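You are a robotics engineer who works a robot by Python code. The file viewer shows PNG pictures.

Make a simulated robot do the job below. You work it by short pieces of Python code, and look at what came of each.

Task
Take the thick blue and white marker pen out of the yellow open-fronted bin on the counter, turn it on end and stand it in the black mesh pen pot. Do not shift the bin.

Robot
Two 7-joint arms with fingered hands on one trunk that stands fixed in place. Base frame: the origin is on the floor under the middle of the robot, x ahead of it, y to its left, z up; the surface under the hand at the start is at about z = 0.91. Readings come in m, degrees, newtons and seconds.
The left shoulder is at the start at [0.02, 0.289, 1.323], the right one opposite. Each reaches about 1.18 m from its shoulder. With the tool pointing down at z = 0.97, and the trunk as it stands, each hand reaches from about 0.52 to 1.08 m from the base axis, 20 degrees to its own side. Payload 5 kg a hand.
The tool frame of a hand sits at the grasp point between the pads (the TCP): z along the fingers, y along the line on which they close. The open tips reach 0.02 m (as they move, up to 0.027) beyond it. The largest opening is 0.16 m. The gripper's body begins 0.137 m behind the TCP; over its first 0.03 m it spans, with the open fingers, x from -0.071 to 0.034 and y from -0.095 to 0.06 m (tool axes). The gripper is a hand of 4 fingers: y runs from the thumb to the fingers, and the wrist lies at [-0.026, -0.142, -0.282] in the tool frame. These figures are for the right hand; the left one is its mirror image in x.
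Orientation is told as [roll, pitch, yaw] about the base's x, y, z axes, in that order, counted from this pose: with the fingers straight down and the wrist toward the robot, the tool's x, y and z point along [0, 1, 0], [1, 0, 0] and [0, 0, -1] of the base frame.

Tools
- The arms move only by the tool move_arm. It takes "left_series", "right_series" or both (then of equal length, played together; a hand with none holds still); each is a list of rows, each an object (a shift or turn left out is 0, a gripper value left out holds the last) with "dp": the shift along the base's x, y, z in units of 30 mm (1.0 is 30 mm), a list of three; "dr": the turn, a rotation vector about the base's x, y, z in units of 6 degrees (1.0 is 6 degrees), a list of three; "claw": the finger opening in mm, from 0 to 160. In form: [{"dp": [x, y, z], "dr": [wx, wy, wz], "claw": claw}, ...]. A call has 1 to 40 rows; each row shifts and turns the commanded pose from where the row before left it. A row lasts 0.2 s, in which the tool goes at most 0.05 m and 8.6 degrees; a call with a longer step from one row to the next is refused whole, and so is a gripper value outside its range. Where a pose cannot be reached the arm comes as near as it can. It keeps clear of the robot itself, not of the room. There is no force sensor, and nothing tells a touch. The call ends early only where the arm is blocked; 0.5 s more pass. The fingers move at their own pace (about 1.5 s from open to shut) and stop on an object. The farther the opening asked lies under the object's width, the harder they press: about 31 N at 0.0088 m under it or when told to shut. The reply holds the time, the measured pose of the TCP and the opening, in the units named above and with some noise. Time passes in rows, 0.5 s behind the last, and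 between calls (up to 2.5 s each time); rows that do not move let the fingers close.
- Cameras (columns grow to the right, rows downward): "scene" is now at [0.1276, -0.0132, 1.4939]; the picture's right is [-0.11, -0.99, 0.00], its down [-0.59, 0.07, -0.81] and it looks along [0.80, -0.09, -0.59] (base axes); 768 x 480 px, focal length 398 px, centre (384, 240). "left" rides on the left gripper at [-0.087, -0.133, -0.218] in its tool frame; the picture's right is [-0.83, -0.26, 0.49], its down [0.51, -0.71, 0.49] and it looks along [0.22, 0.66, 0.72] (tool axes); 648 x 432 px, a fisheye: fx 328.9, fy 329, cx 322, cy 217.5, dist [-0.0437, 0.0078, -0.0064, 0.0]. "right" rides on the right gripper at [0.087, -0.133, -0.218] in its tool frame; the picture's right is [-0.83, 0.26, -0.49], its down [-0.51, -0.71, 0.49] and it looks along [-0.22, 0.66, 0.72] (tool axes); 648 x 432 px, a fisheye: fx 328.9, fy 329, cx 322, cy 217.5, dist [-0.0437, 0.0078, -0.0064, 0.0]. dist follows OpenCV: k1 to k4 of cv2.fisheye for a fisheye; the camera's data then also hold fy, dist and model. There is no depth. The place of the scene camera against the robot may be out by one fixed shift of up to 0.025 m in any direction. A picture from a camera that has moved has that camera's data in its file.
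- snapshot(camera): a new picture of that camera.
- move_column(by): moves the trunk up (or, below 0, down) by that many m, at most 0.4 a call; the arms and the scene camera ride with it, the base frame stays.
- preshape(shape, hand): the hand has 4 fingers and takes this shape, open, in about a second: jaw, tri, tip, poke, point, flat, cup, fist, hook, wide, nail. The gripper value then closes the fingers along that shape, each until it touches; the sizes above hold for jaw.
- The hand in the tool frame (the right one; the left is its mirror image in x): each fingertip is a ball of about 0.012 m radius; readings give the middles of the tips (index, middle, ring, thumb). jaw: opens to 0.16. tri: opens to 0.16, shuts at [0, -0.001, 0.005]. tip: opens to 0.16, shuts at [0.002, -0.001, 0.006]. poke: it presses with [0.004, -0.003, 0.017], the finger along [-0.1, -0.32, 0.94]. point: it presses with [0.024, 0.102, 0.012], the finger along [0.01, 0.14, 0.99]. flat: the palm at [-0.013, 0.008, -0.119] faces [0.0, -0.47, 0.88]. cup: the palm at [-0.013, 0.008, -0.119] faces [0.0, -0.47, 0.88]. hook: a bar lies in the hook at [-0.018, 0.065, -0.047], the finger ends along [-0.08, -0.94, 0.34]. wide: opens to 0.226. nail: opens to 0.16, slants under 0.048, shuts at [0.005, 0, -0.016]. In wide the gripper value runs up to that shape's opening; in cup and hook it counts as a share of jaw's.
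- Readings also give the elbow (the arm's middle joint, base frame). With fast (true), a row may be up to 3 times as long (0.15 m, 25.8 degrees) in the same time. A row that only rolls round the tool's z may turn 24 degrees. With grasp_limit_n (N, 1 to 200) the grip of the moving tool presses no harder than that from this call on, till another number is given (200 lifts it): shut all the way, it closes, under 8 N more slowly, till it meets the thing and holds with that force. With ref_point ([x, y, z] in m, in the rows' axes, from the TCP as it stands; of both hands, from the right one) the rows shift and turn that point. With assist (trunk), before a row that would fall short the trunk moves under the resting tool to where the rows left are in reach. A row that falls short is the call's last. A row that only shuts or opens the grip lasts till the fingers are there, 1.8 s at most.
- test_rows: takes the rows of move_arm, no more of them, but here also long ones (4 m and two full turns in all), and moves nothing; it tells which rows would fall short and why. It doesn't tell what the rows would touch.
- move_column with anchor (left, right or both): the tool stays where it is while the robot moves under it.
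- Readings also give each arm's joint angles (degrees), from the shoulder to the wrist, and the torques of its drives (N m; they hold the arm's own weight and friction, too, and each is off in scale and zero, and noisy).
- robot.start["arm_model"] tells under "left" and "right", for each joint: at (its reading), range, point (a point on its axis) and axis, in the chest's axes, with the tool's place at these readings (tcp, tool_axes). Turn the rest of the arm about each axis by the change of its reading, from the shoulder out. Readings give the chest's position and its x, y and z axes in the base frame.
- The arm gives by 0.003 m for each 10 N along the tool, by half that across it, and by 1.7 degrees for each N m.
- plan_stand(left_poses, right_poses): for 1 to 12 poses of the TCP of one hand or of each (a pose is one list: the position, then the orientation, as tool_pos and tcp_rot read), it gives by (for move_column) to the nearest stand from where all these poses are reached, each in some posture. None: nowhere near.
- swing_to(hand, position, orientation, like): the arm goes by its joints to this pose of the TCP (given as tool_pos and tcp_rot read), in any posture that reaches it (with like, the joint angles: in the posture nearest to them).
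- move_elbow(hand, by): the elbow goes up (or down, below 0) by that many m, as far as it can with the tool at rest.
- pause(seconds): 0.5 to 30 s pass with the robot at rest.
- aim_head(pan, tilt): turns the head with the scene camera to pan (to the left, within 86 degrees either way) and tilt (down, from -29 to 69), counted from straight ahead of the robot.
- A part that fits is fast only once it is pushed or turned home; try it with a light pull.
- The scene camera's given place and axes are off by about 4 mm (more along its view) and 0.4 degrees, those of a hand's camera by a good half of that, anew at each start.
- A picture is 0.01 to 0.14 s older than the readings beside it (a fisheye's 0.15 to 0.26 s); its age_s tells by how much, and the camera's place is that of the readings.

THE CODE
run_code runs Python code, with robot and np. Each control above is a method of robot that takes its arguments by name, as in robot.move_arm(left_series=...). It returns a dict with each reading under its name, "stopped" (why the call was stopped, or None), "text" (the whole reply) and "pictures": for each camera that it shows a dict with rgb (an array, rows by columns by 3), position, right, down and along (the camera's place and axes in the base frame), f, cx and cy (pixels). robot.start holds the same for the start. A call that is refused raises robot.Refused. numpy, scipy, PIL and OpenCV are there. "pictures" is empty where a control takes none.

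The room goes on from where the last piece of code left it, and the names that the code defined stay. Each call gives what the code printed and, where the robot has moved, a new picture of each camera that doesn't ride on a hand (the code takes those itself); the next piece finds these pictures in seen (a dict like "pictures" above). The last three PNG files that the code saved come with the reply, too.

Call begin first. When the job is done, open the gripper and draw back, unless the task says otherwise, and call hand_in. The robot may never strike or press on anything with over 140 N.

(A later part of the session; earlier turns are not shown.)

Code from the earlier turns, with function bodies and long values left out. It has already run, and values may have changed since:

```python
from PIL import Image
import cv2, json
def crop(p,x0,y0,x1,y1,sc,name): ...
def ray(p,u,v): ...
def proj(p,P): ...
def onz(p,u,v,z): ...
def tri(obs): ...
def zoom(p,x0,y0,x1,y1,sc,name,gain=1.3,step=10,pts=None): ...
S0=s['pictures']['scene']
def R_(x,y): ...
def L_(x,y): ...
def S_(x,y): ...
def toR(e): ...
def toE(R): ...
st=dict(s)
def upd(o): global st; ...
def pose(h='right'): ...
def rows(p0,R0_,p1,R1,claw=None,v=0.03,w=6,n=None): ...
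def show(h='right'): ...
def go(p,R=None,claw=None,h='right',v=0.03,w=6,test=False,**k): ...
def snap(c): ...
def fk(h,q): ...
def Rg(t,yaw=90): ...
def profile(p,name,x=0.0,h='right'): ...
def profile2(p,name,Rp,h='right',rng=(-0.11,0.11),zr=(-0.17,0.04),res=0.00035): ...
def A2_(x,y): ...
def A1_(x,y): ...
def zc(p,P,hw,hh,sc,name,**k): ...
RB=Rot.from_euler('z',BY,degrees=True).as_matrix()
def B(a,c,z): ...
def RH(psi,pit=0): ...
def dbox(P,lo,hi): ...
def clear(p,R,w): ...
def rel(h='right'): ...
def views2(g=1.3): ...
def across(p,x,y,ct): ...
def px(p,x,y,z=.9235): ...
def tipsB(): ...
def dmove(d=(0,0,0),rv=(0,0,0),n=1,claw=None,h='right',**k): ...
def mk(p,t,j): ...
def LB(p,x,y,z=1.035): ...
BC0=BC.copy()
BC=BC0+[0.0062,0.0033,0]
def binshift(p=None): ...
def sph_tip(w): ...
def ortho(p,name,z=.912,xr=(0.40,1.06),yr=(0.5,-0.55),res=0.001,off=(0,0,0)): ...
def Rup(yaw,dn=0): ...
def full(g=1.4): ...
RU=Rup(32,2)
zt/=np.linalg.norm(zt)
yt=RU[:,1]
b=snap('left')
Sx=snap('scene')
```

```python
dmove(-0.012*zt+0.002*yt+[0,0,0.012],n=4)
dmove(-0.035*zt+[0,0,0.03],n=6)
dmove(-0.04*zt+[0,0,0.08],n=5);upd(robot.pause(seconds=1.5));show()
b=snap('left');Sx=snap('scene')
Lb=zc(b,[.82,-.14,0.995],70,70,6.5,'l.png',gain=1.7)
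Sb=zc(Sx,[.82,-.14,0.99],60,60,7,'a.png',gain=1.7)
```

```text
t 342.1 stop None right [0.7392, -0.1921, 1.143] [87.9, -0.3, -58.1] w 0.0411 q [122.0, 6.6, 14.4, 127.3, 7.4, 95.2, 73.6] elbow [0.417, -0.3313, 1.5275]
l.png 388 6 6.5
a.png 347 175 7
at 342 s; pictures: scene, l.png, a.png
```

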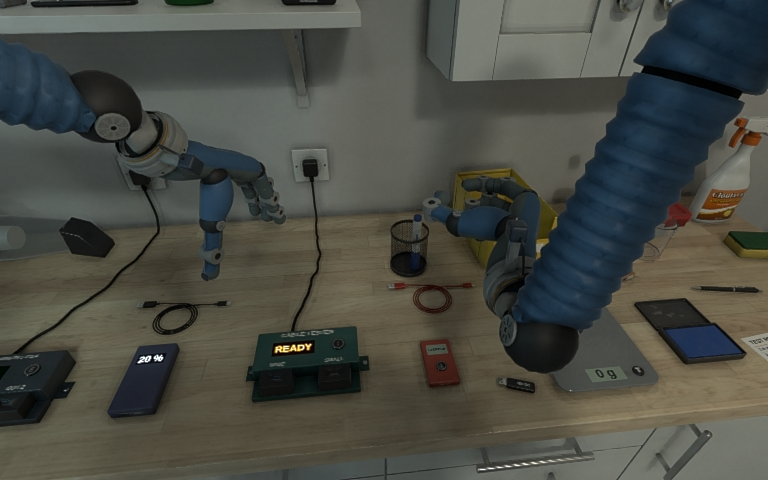

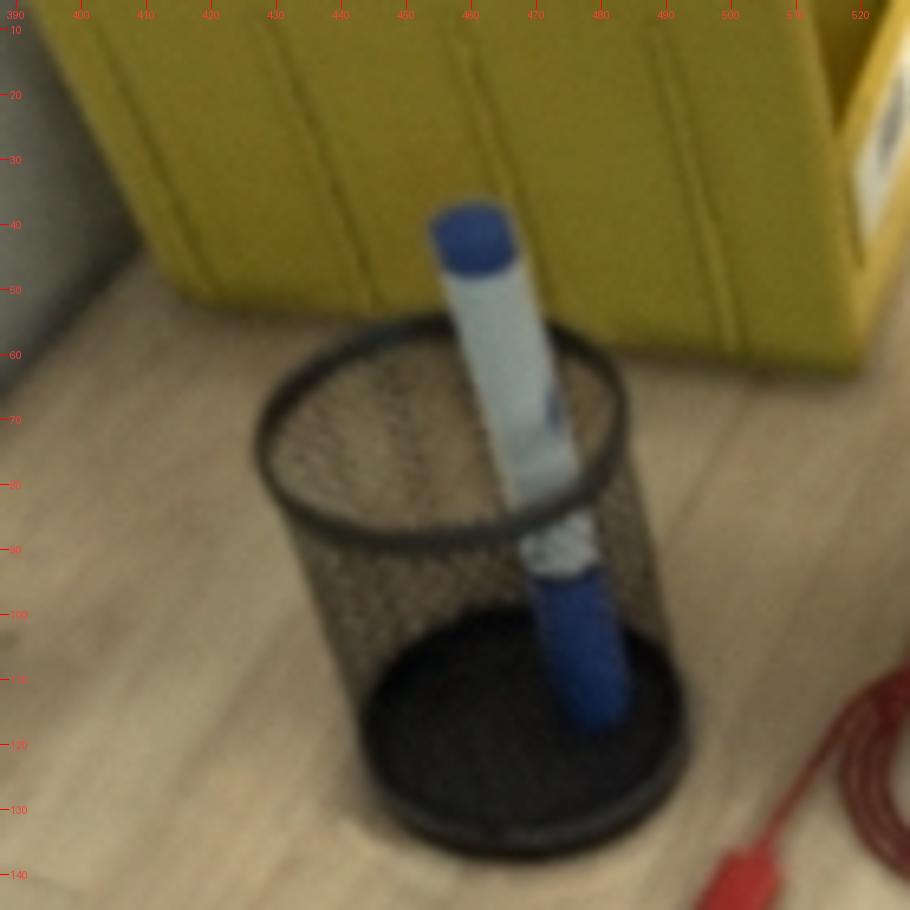

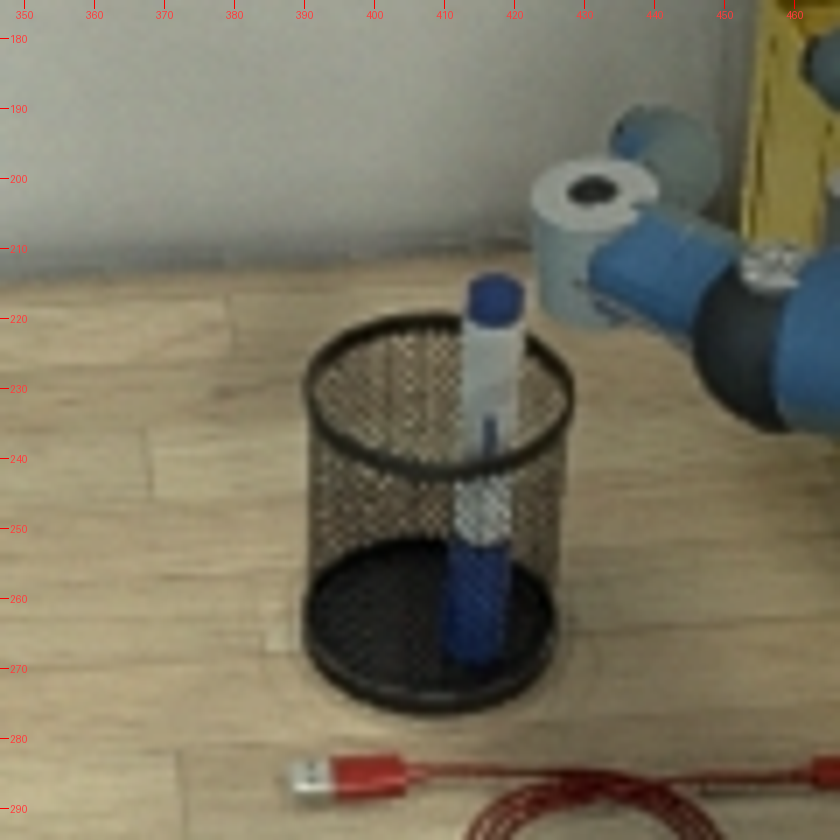

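```python
go([0.68,-0.26,1.20],RU,v=0.025)
p0,Ra=pose();print(robot.test_rows(right_series=rows(p0,Ra,[0.66,-0.37,1.16],RH(15,10),w=5))['text'])
go([0.66,-0.37,1.16],RH(15,10),w=5)
upd(robot.preshape(shape='tip',hand='right'));spheres=sph_tip
upd(robot.move_arm(right_series=[{'claw':10}],grasp_limit_n=20));upd(robot.pause(seconds=0.8));print(st['right_fingertips'])
go([0.68,0.18,1.17],toR([0,0,-15]),h='left')
go([0.70,-0.05,1.17],toR([0,0,-10]),h='left')
go([0.74,-0.15,1.13],toR([0,0,-10]),h='left',v=0.02);upd(robot.pause(seconds=0.7))
b=snap('left');binshift(b)
for a_,c_,z,pit in[(-.18,.008,1.11,20),(-.05,.008,1.08,20),(-.025,.008,1.04,15),(-.025,.008,.99,7),(-.025,.008,.945,0),(-.045,.008,.945,0)]:
    print(a_,z,pit,clear(B(a_,c_,z),RH(15,pit),.01))
Image.fromarray(b['rgb']).save('l.png')
```

```text
t 343.6 stop None right [0.6806, -0.2588, 1.1999] [87.9, 0.2, -58.0] w 0.0411 q [132.2, 12.0, 6.0, 139.6, 0.4, 96.0, 76.5] elbow [0.3713, -0.3803, 1.5909]
every row is in reach
right fingertips at the last pose, as now bent (base frame): [[0.69, -0.356, 1.182], [0.649, -0.389, 1.234], [0.651, -0.418, 1.247], [0.624, -0.38, 1.172]]
t 348.4 stop None right [0.662, -0.3714, 1.1611] [-2.2, -9.4, 19.3] w 0.0411 q [149.7, -12.1, -32.5, 119.1, -77.8, 47.9, 60.7] elbow [0.268, -0.2149, 1.6908]
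[[0.003, 0.0169, 0.0074], [-0.016, -0.0068, -0.073], [-0.0447, -0.0111, -0.0873], [-0.0004, -0.0187, 0.0053]]
t 355.2 stop None left [0.6806, 0.1814, 1.1699] [0.0, -0.6, -14.6] w 0.1595 q [146.0, 30.5, 34.3, 112.7, 93.5, 33.5, -120.8] elbow [0.2653, 0.5002, 1.6348]
t 357.4 stop None left [0.6976, -0.0503, 1.1697] [0.4, 0.5, -10.2] w 0.1595 q [138.8, 4.3, 45.8, 97.0, 101.3, 40.6, -105.5] elbow [0.3346, 0.2979, 1.6421]
t 359.4 stop None left [0.7418, -0.1498, 1.1322] [0.0, 0.0, -10.2] w 0.1595 q [129.6, -6.7, 47.8, 81.1, 102.7, 42.5, -106.5] elbow [0.3754, 0.2116, 1.5901]
bin shift mm [[5.8, 3.6], [6.2, 3.3], [5.6, 3.4]] ref [-0.   0.4]
-0.18 1.11 20 left 91(itip) right 107(itip) back 264(imid) lip 125(itip) flL 85(itip) flR 101(itip) cup 86(fold)
-0.05 1.08 20 left 58(itip) right 64(tprox) back 133(imid) lip 85(ttip) flL 63(tprox) flR 59(tprox) cup 46(palm)
-0.025 1.04 15 left 37(imid) right 47(tprox) back 93(imid) lip 62(tprox) flL 57(tprox) flR 52(tprox) cup 62(wrist)
-0.025 0.99 7 left 24(imid) right 19(fold) back 71(fold) lip 29(tprox) flL 55(tprox) flR 44(tkn) cup 61(wrist)
-0.025 0.945 0 left 20(iprox) right 15(fold) back 60(fold) lip 19(tprox) flL 52(tmeta) flR 41(tkn) cup 53(wrist)
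-0.045 0.945 0 left 20(iprox) right 15(fold) back 80(fold) lip 0(tprox) flL 46(tmeta) flR 35(tkn) cup 68(wrist)
at 360 s; pictures: scene, l.png
```

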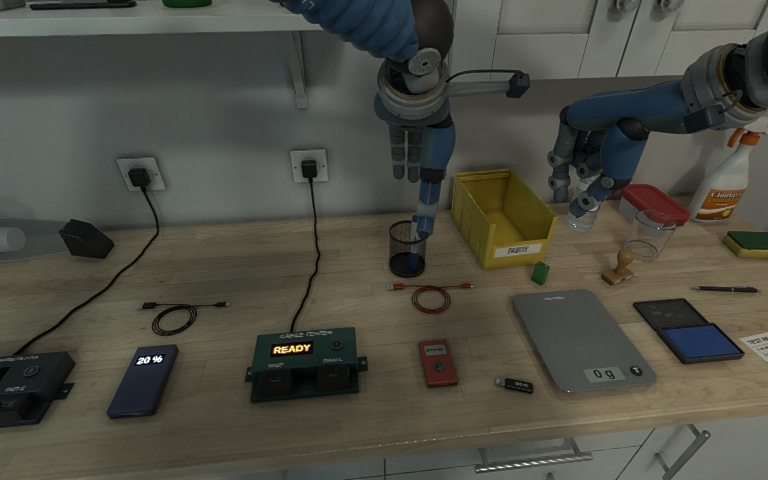

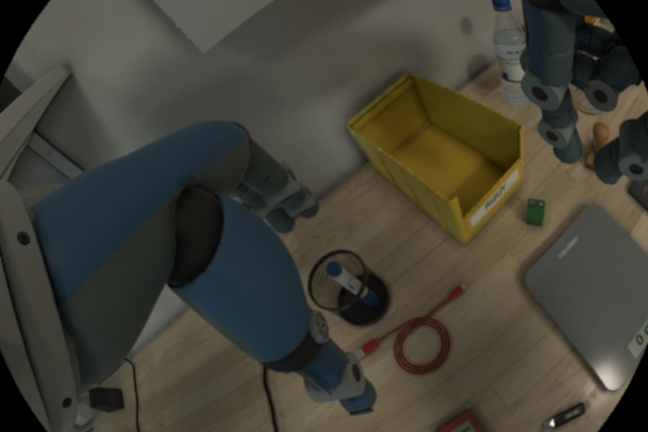

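```python
go(B(-.18,.006,1.11),RH(22,20))
go(B(-.05,.006,1.08),RH(22,20),v=0.02)
for a_,z,pit in[(-.025,1.04,15),(-.025,.99,7),(-.028,.947,0)]:
    go(B(a_,.006,z),RH(22,pit),v=0.007,w=1.5);rel()
go(B(-.043,.006,.947),RH(22,0),v=0.003);upd(robot.pause(seconds=0.5));rel();binshift()
for i in range(3):
    dmove(RB@[-0.002,-0.0005,0]);upd(robot.pause(seconds=0.6));print(RB.T@(pose()[0]-BC));binshift()
a,b=views2(1.5)
```

```text
t 361.8 stop None right [0.7275, -0.3704, 1.1101] [-7.4, -18.6, 27.3] w 0.0098 q [140.1, -6.9, -29.8, 115.0, -61.0, 54.5, 38.0] elbow [0.3278, -0.2507, 1.6469]
t 363.8 stop None right [0.8559, -0.3621, 1.0796] [-8.0, -18.6, 27.2] w 0.0098 q [129.2, -5.3, -27.1, 93.8, -62.6, 46.4, 48.1] elbow [0.3839, -0.2622, 1.5829]
t 365.8 stop None right [0.8804, -0.3616, 1.0416] [-5.6, -13.6, 26.4] w 0.0098 q [123.5, -4.5, -26.9, 84.5, -71.4, 42.6, 59.4] elbow [0.4129, -0.2698, 1.5434]
bin frame [-0.0255  0.0053  1.0416] [ -5.6 -13.6  22.5] | left 37(imid) right 41(tprox) back 95(imid) lip 65(tprox) flL 64(tprox) flR 47(tprox) cup 53(wrist)
t 368.0 stop None right [0.8819, -0.3598, 0.9898] [-2.8, -6.7, 26.2] w 0.0098 q [117.3, -4.7, -28.6, 76.4, -82.2, 42.0, 73.2] elbow [0.4327, -0.2705, 1.5011]
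bin frame [-0.0239  0.007   0.9898] [-2.8 -6.7 22.3] | left 20(imid) right 20(fold) back 67(fold) lip 31(tprox) flL 62(tprox) flR 38(tkn) cup 55(wrist)
t 370.6 stop None right [0.8774, -0.3623, 0.945] [0.0, 0.2, 25.8] w 0.0098 q [111.2, -5.4, -32.0, 68.5, -91.4, 44.4, 86.9] elbow [0.4487, -0.2679, 1.457]
bin frame [-0.0285  0.0049  0.945 ] [ 0.   0.2 21.9] | left 18(iprox) right 14(fold) back 60(fold) lip 18(tprox) flL 60(tmeta) flR 32(tkn) cup 48(wrist)
t 372.0 stop None right [0.8615, -0.3613, 0.9472] [-0.1, 0.1, 25.7] w 0.0098 q [112.9, -5.7, -31.3, 72.3, -89.7, 44.0, 83.7] elbow [0.4469, -0.262, 1.4737]
bin frame [-0.0444  0.0065  0.9468] [ 0.   0.2 21.9] | left 17(iprox) right 15(fold) back 76(fold) lip 3(tprox) flL 54(tmeta) flR 28(tkn) cup 58(wrist)
bin shift mm [[6.1, 3.8], [13.4, -0.0], [5.8, 3.6]] ref [-0.3  0. ]
[-0.046   0.007   0.9472]
bin shift mm [[5.8, 3.7], [9.2, 1.1], [6.0, 3.7]] ref [-0.3  0. ]
[-0.049   0.0049  0.9478]
bin shift mm [[5.9, 3.7], [6.2, 2.4], [5.8, 3.6]] ref [-0.1  0.2]
[-0.051   0.0048  0.9484]
bin shift mm [[5.4, 3.7], [6.9, 2.9], [5.8, 3.6]] ref [-0.1  0.2]
at 376 s; pictures: scene, r.png, l.png
```

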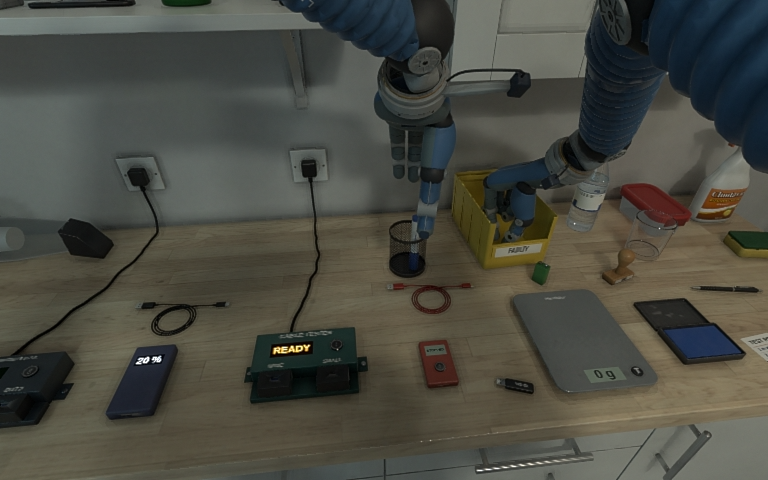

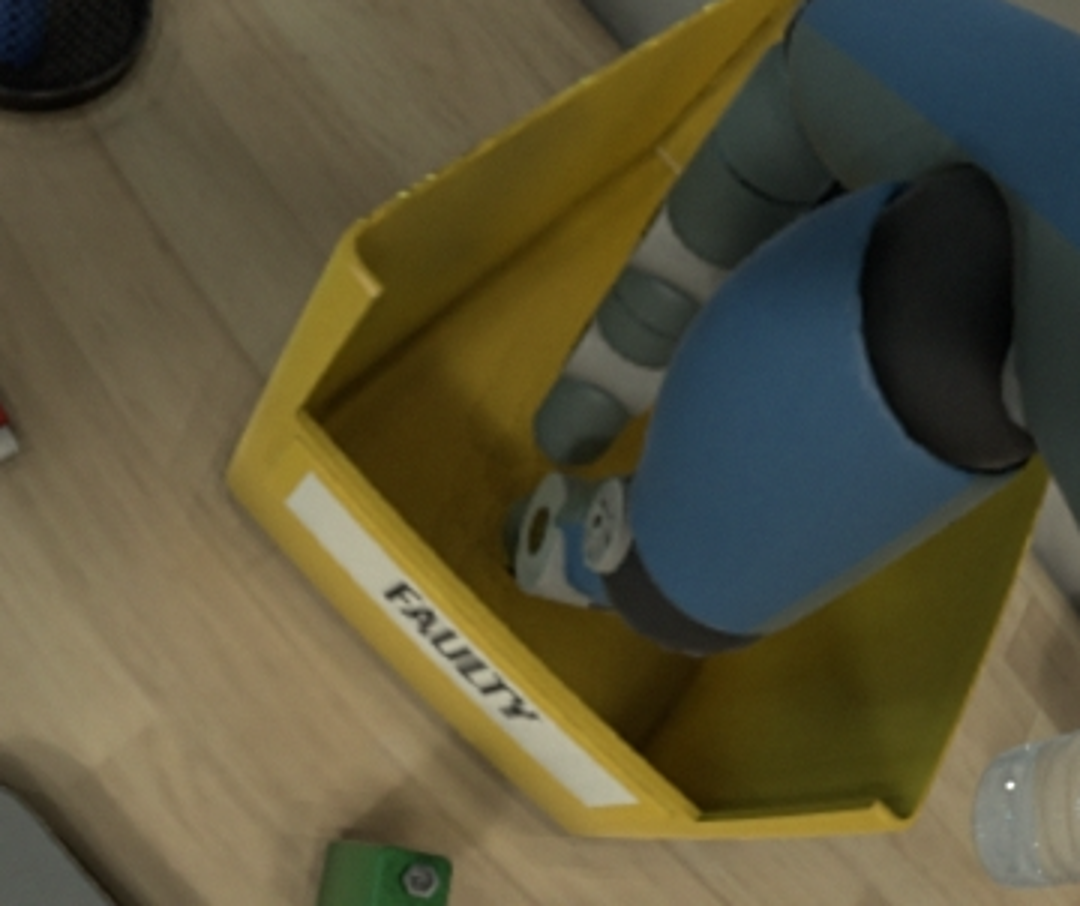

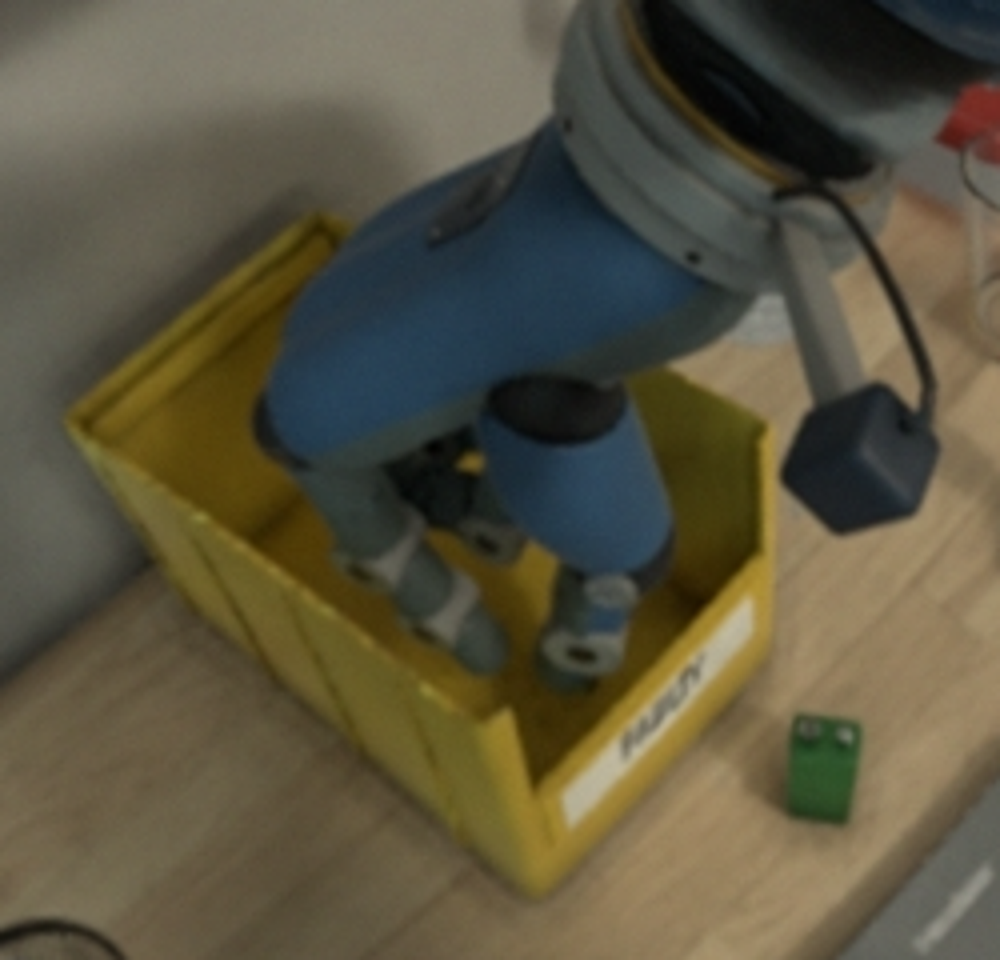

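```python
import io,contextlib,re
def bs():
    f=io.StringIO()
    with contextlib.redirect_stdout(f): binshift()
    t=f.getvalue();print(t.strip());return np.array(json.loads(t[t.index('[['):t.index(']]')+2]))
moved=False
for i in range(10):
    dmove(RB@[-0.002,-0.0009 if moved else 0,0]);upd(robot.pause(seconds=0.6));print(RB.T@(pose()[0]-BC),st['right_joint torques'][3:6],end=' ')
    v=bs();sx=(v[0,0]+v[2,0])/2
    moved=sx<5.0
    if sx<1.3: break
a,b=views2(1.5)
```

```text
[-0.0515  0.0065  0.9484] [-11.95, 1.98, 0.84] bin shift mm [[5.6, 3.8], [6.6, 3.3], [6.0, 3.7]] ref [-0.2  0. ]
[-0.0548  0.0055  0.9485] [-11.81, 2.01, 0.86] bin shift mm [[5.6, 3.8], [5.7, 3.7], [5.7, 4.0]] ref [-0.3 -0. ]
[-0.0562  0.0051  0.9472] [-11.81, 1.97, 0.93] bin shift mm [[5.6, 3.8], [5.8, 3.8], [5.7, 4.0]] ref [-0.2 -0. ]
[-0.0577  0.0058  0.9483] [-11.85, 1.93, 0.96] bin shift mm [[5.6, 3.8], [5.8, 3.8], [5.8, 3.6]] ref [-0.2 -0. ]
[-0.0596  0.0066  0.9472] [-11.73, 1.89, 1.01] bin shift mm [[5.6, 3.8], [5.7, 3.7], [5.8, 3.9]] ref [-0.2  0. ]
[-0.0625  0.0045  0.9481] [-11.67, 2.05, 1.08] bin shift mm [[5.6, 3.8], [5.8, 3.8], [5.8, 3.9]] ref [-0.2  0. ]
[-0.0642  0.0054  0.948 ] [-11.81, 1.9, 1.05] bin shift mm [[5.7, 3.8], [5.7, 3.7], [5.5, 3.9]] ref [-0.1  0.1]
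[-0.0674  0.0068  0.9493] [-11.28, 1.84, 1.13] bin shift mm [[4.6, 4.0], [4.2, 3.2], [4.2, 3.3]] ref [-0.1 -0.1]
[-0.068   0.0057  0.9477] [-11.51, 1.79, 1.17] bin shift mm [[2.7, 3.5], [3.5, 2.6], [2.9, 2.3]] ref [-0.2  0.1]
[-0.0705  0.0036  0.9478] [-11.72, 1.9, 1.1] bin shift mm [[-0.2, 3.5], [0.7, 2.5], [0.2, 2.1]] ref [-0. -0.]
at 388 s; pictures: scene, r.png, l.png
```

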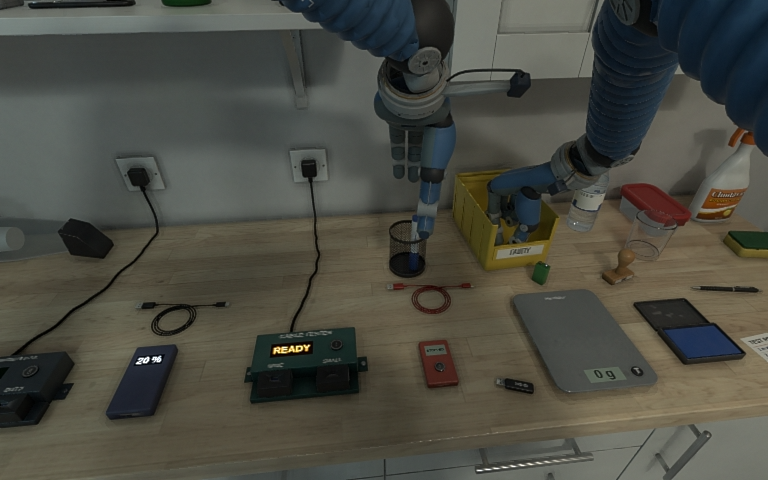

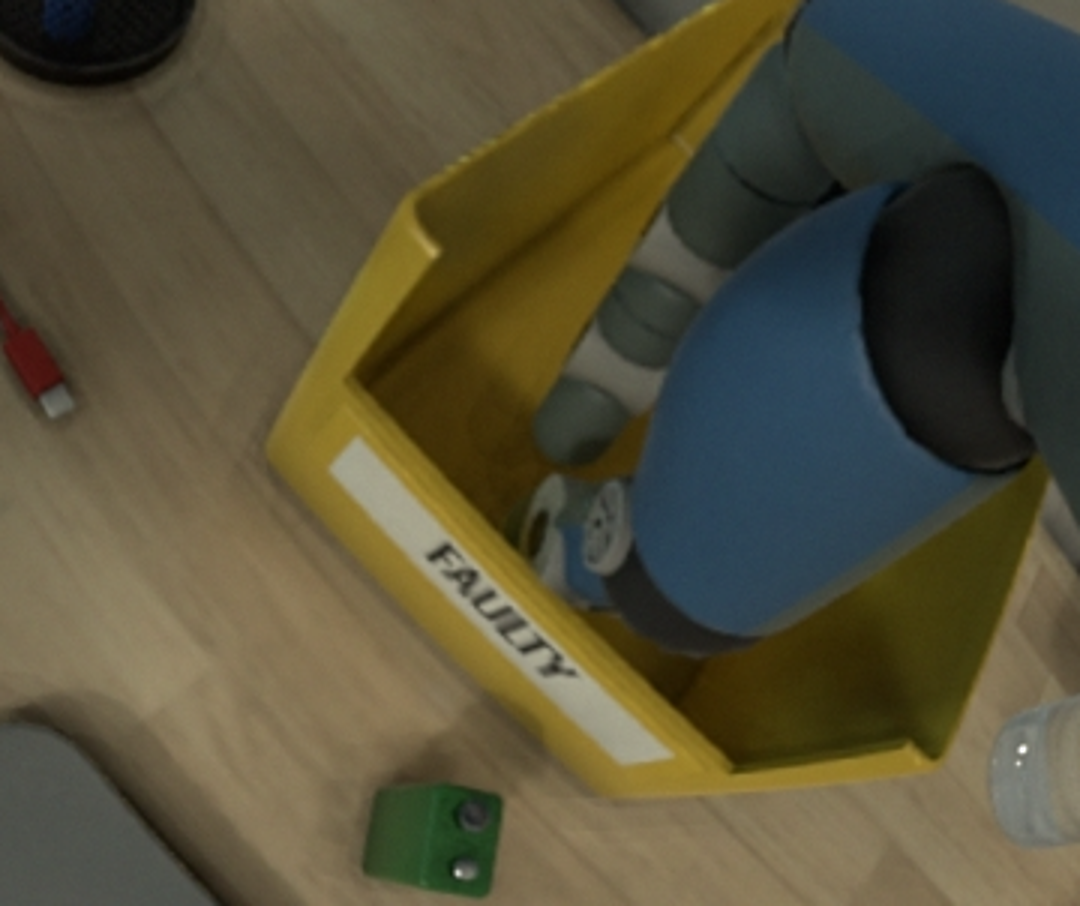

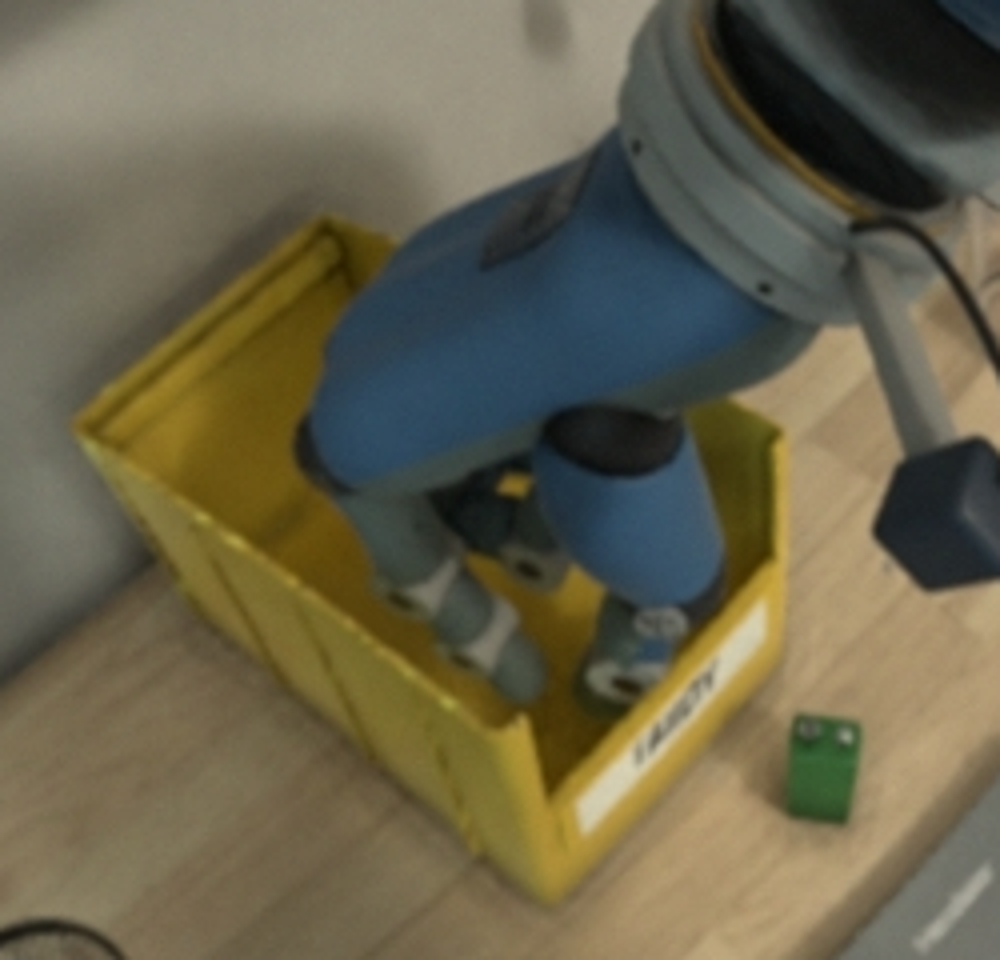

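```python
BC=BC0+[0.0002,0.0028,0]
go(B(-.02,0,.94),RH(22,0),v=0.006);upd(robot.pause(seconds=0.5));rel();v=bs()
dmove(RB@[0,-0.007,0],n=3)
for i in range(14):
    dmove(RB@[0,-0.0015,0]);upd(robot.pause(seconds=0.6));print(RB.T@(pose()[0]-BC),end=' ')
    v=bs();sy=(v[0,1]+v[2,1])/2
    if sy<0.9 or min(v[0,1],v[2,1])<-0.8: break
dmove(RB@[0,0.012,0],n=4);upd(robot.pause(seconds=0.6));rel();v=bs()
```

```text
t 389.9 stop None right [0.8806, -0.3653, 0.9387] [0.1, -0.1, 26.0] w 0.0113 q [110.0, -4.7, -32.4, 67.0, -91.1, 44.8, 86.9] elbow [0.4546, -0.2708, 1.4498]
bin frame [-0.0193  0.0018  0.9386] [ 0.  -0.2 22.1] | left 21(iprox) right 11(fold) back 51(fold) lip 25(tprox) flL 65(tmeta) flR 35(tkn) cup 52(wrist)
bin shift mm [[-0.3, 3.1], [0.7, 15.9], [0.2, 1.9]] ref [ 0.1 -0. ]
[-0.0193 -0.0086  0.9392] bin shift mm [[-0.6, 3.3], [-3.8, 11.9], [0.2, 1.9]] ref [ 0.1 -0. ]
[-0.0172 -0.0104  0.9388] bin shift mm [[-0.3, 3.1], [-4.8, 11.0], [0.4, 2.0]] ref [-0.1  0. ]
[-0.0194 -0.0108  0.9407] bin shift mm [[-0.6, 3.2], [-5.5, 10.3], [0.2, 2.1]] ref [0.1 0. ]
[-0.0193 -0.0122  0.94  ] bin shift mm [[-0.4, 2.9], [-5.4, 9.3], [0.2, 2.1]] ref [-0. -0.]
[-0.0197 -0.0144  0.939 ] bin shift mm [[-0.6, 3.2], [-2.2, 5.1], [0.2, 2.1]] ref [-0. -0.]
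[-0.0186 -0.0157  0.941 ] bin shift mm [[-0.5, 3.0], [-0.6, 2.7], [0.1, 2.0]] ref [ 0.1 -0. ]
[-0.0198 -0.0165  0.9405] bin shift mm [[-0.5, 3.3], [-0.3, 2.4], [0.2, 1.9]] ref [ 0.1 -0. ]
[-0.0186 -0.0191  0.9396] bin shift mm [[-0.7, 1.5], [0.5, 0.2], [0.1, -0.5]] ref [-0.1 -0. ]
bin frame [-0.0194 -0.006   0.9398] [ 0.  -0.3 22.1] | left 29(iprox) right 3(fold) back 51(fold) lip 26(tprox) flL 72(tmeta) flR 29(tkn) cup 51(wrist)
bin shift mm [[-0.8, 1.5], [-2.2, 13.4], [-0.0, -0.7]] ref [-0.1  0.1]
at 403 s; pictures: scene
```

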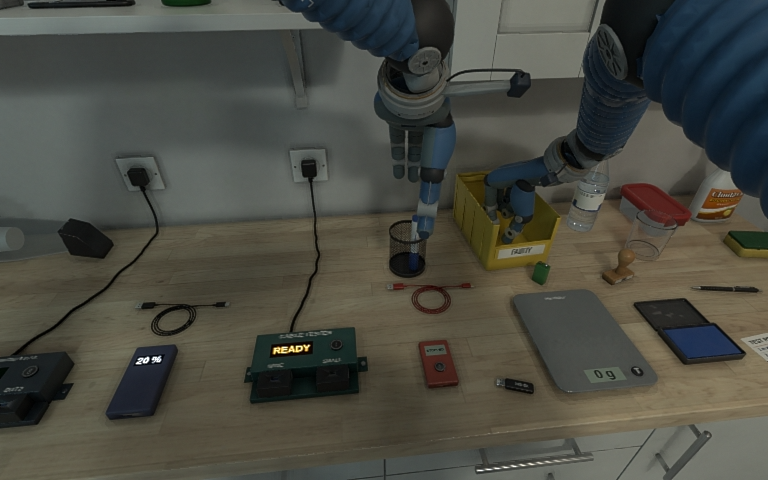

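```python
BC=BC0+[-0.0003,0.0003,0]
go(B(-.018,.003,.955),RH(22,2),v=0.005,w=1.5);rel()
for a_,z,pit in[(-.018,.995,8),(-.025,1.04,15),(-.05,1.08,20)]:
    go(B(a_,.003,z),RH(22,pit),v=0.008,w=1.5);rel()
go(B(-.2,.0,1.12),RH(22,20),v=0.025)
go([0.56,-0.48,1.20],toR([0,0,10]))
upd(robot.pause(seconds=0.6));v=bs()
b=snap('left');zc(b,[.86,-.26,0.97],150,130,3.3,'l.png',gain=1.4)
go([0.70,-0.12,1.20],toR([0,0,-5]),h='left')
go([0.58,0.28,1.22],toR([0,0,0]),h='left')
upd(robot.preshape(shape='jaw',hand='right'));upd(robot.move_arm(right_series=[{'claw':160}]));upd(robot.pause(seconds=3));show();show('left')
SE=snap('scene')
A_=Image.fromarray(np.clip(S0['rgb']*1.3,0,255).astype(np.uint8)).crop((340,130,768,400)).resize((963,607),Image.BICUBIC)
B_=Image.fromarray(np.clip(SE['rgb']*1.3,0,255).astype(np.uint8)).crop((340,130,768,400)).resize((963,607),Image.BICUBIC)
im=Image.new('RGB',(963,1214));im.paste(A_,(0,0));im.paste(B_,(0,607));im.save('cmp.png')
```

```text
t 403.9 stop None right [0.8823, -0.3665, 0.9547] [-0.9, -1.5, 26.0] w 0.0113 q [112.0, -5.0, -32.0, 69.2, -89.2, 44.3, 84.1] elbow [0.4447, -0.2675, 1.4624]
bin frame [-0.0172  0.0029  0.9547] [-0.9 -1.5 22.1] | left 21(imid) right 12(fold) back 51(fold) lip 29(tprox) flL 66(tmeta) flR 36(tkn) cup 47(wrist)
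t 406.1 stop None right [0.8815, -0.3667, 0.9954] [-2.9, -7.8, 25.9] w 0.0113 q [118.2, -3.8, -28.2, 77.2, -81.2, 42.2, 71.2] elbow [0.4305, -0.2738, 1.5068]
bin frame [-0.0181  0.0027  0.9954] [-2.9 -7.8 22. ] | left 26(imid) right 19(fold) back 65(fold) lip 38(tprox) flL 68(tprox) flR 39(tkn) cup 57(wrist)
t 407.7 stop None right [0.8738, -0.3674, 1.04] [-5.8, -14.0, 26.6] w 0.0113 q [124.2, -3.6, -26.6, 85.7, -70.9, 42.8, 57.3] elbow [0.4061, -0.2754, 1.5474]
bin frame [-0.0258  0.0026  1.04  ] [ -5.8 -14.   22.7] | left 39(imid) right 37(tprox) back 94(imid) lip 63(tprox) flL 66(tprox) flR 44(tprox) cup 61(wrist)
t 409.4 stop None right [0.8496, -0.3682, 1.0807] [-7.6, -18.3, 27.3] w 0.0113 q [129.9, -3.9, -26.5, 94.1, -64.4, 46.2, 47.9] elbow [0.3821, -0.2739, 1.5851]
bin frame [-0.05    0.0034  1.0807] [ -7.6 -18.3  23.4] | left 60(itip) right 58(tprox) back 134(imid) lip 86(ttip) flL 72(tprox) flR 53(tprox) cup 43(palm)
t 411.4 stop None right [0.7012, -0.3826, 1.1198] [-8.0, -18.7, 27.1] w 0.0113 q [143.1, -5.6, -30.4, 118.7, -62.1, 54.7, 35.4] elbow [0.3105, -0.2654, 1.6623]
t 413.3 stop None right [0.559, -0.4803, 1.1995] [0.5, 0.1, 10.0] w 0.0113 q [154.4, -10.6, -45.9, 120.3, -99.8, 51.0, 77.6] elbow [0.234, -0.2291, 1.711]
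bin shift mm [[-0.3, 1.7], [1.8, -0.8], [0.1, -1.2]] ref [-0.1  0.1]
l.png 253 83 3.3
t 415.7 stop None left [0.7007, -0.1185, 1.2017] [0.0, 0.0, -4.7] w 0.1595 q [138.2, -3.1, 49.9, 88.2, 106.3, 47.8, -102.6] elbow [0.3353, 0.2378, 1.6409]
t 419.8 stop None left [0.5812, 0.2791, 1.2193] [-0.4, -0.1, 0.0] w 0.1595 q [161.2, 44.9, 31.3, 126.9, 90.9, 49.8, -110.5] elbow [0.1548, 0.5923, 1.6239]
t 425.0 stop None right [0.5592, -0.4799, 1.2007] [0.2, 0.5, 10.0] w 0.159 q [153.9, -10.3, -46.0, 119.7, -100.2, 51.0, 77.8] elbow [0.2358, -0.2303, 1.7101]
t 425.0 stop None left [0.581, 0.2791, 1.2193] [-0.4, -0.2, 0.0] w 0.1595 q [161.2, 44.9, 31.3, 127.0, 90.8, 49.8, -110.4] elbow [0.1548, 0.5923, 1.6239]
at 425 s; pictures: scene, l.png, cmp.png
```

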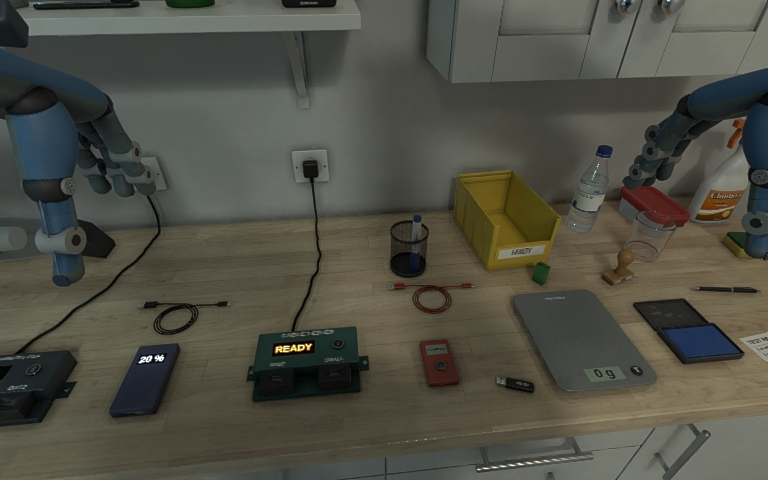

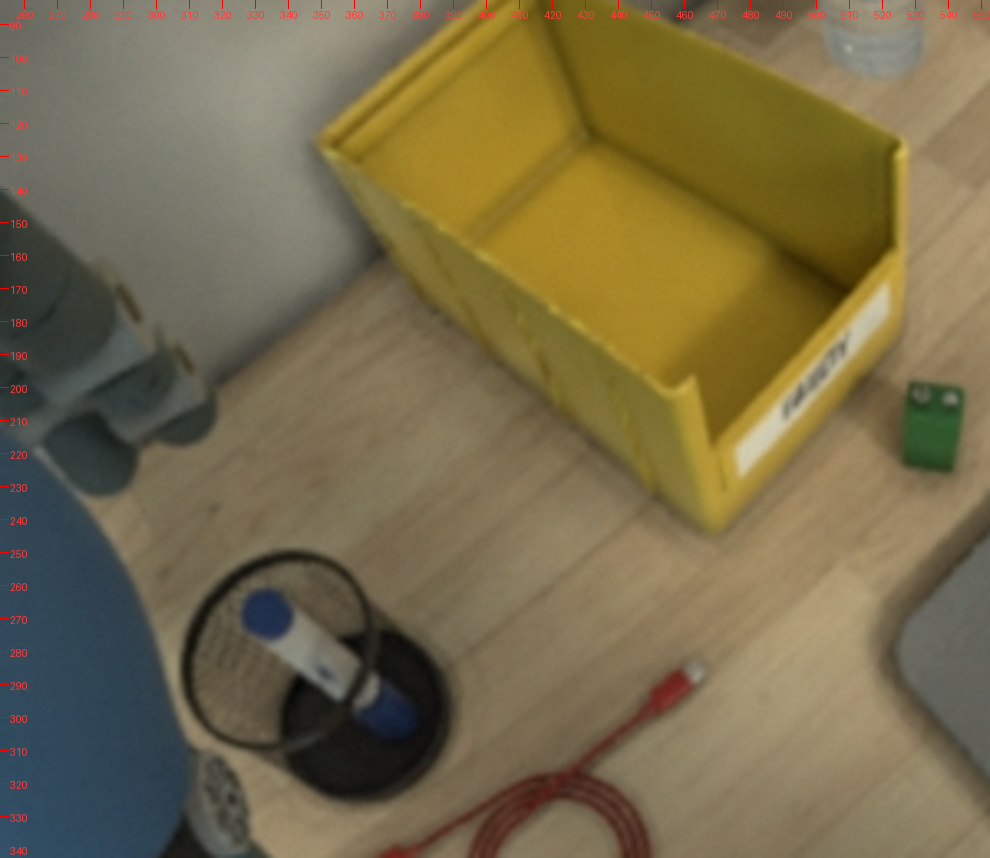

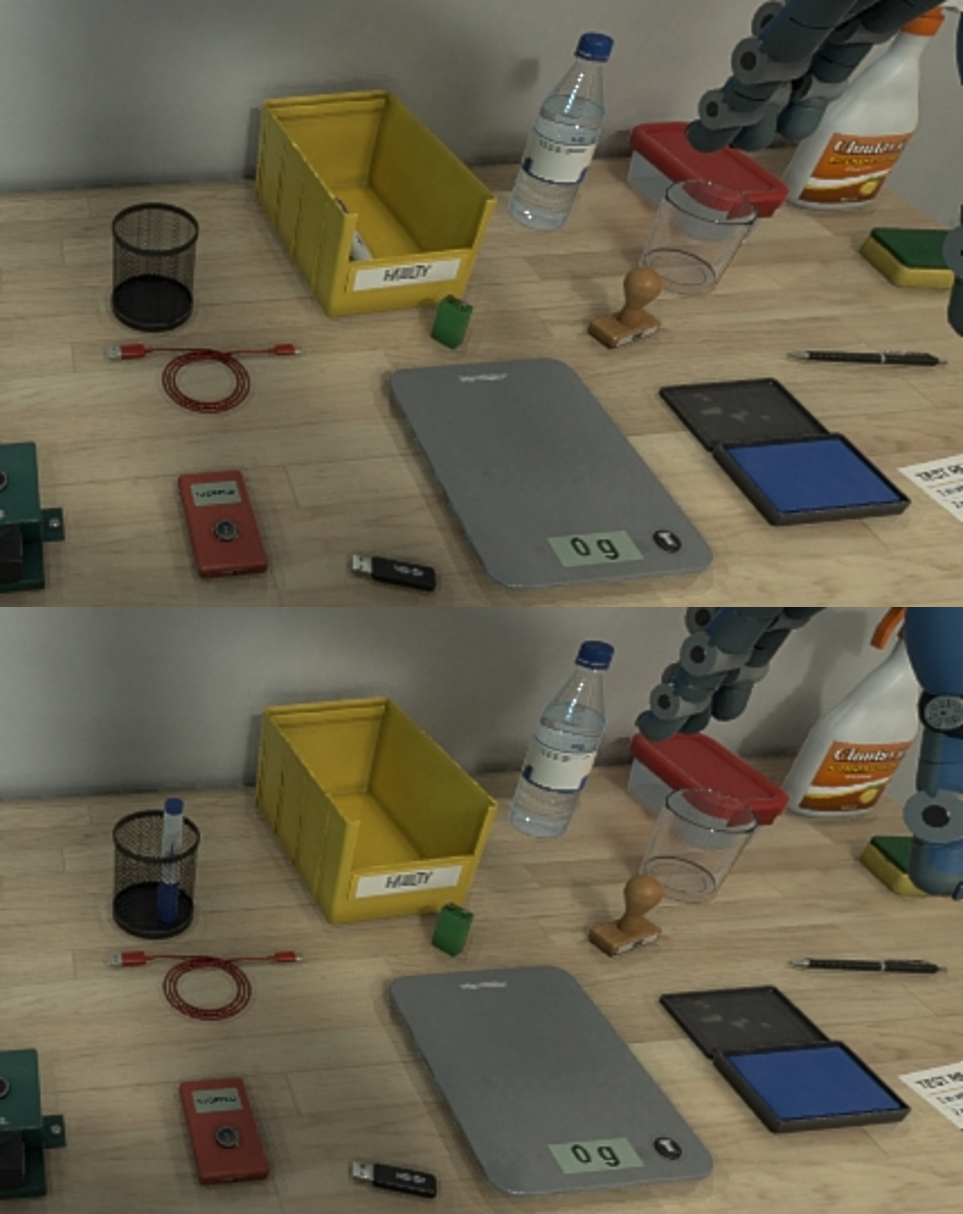

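Request:
hand_in()

```text
Handed in.
```

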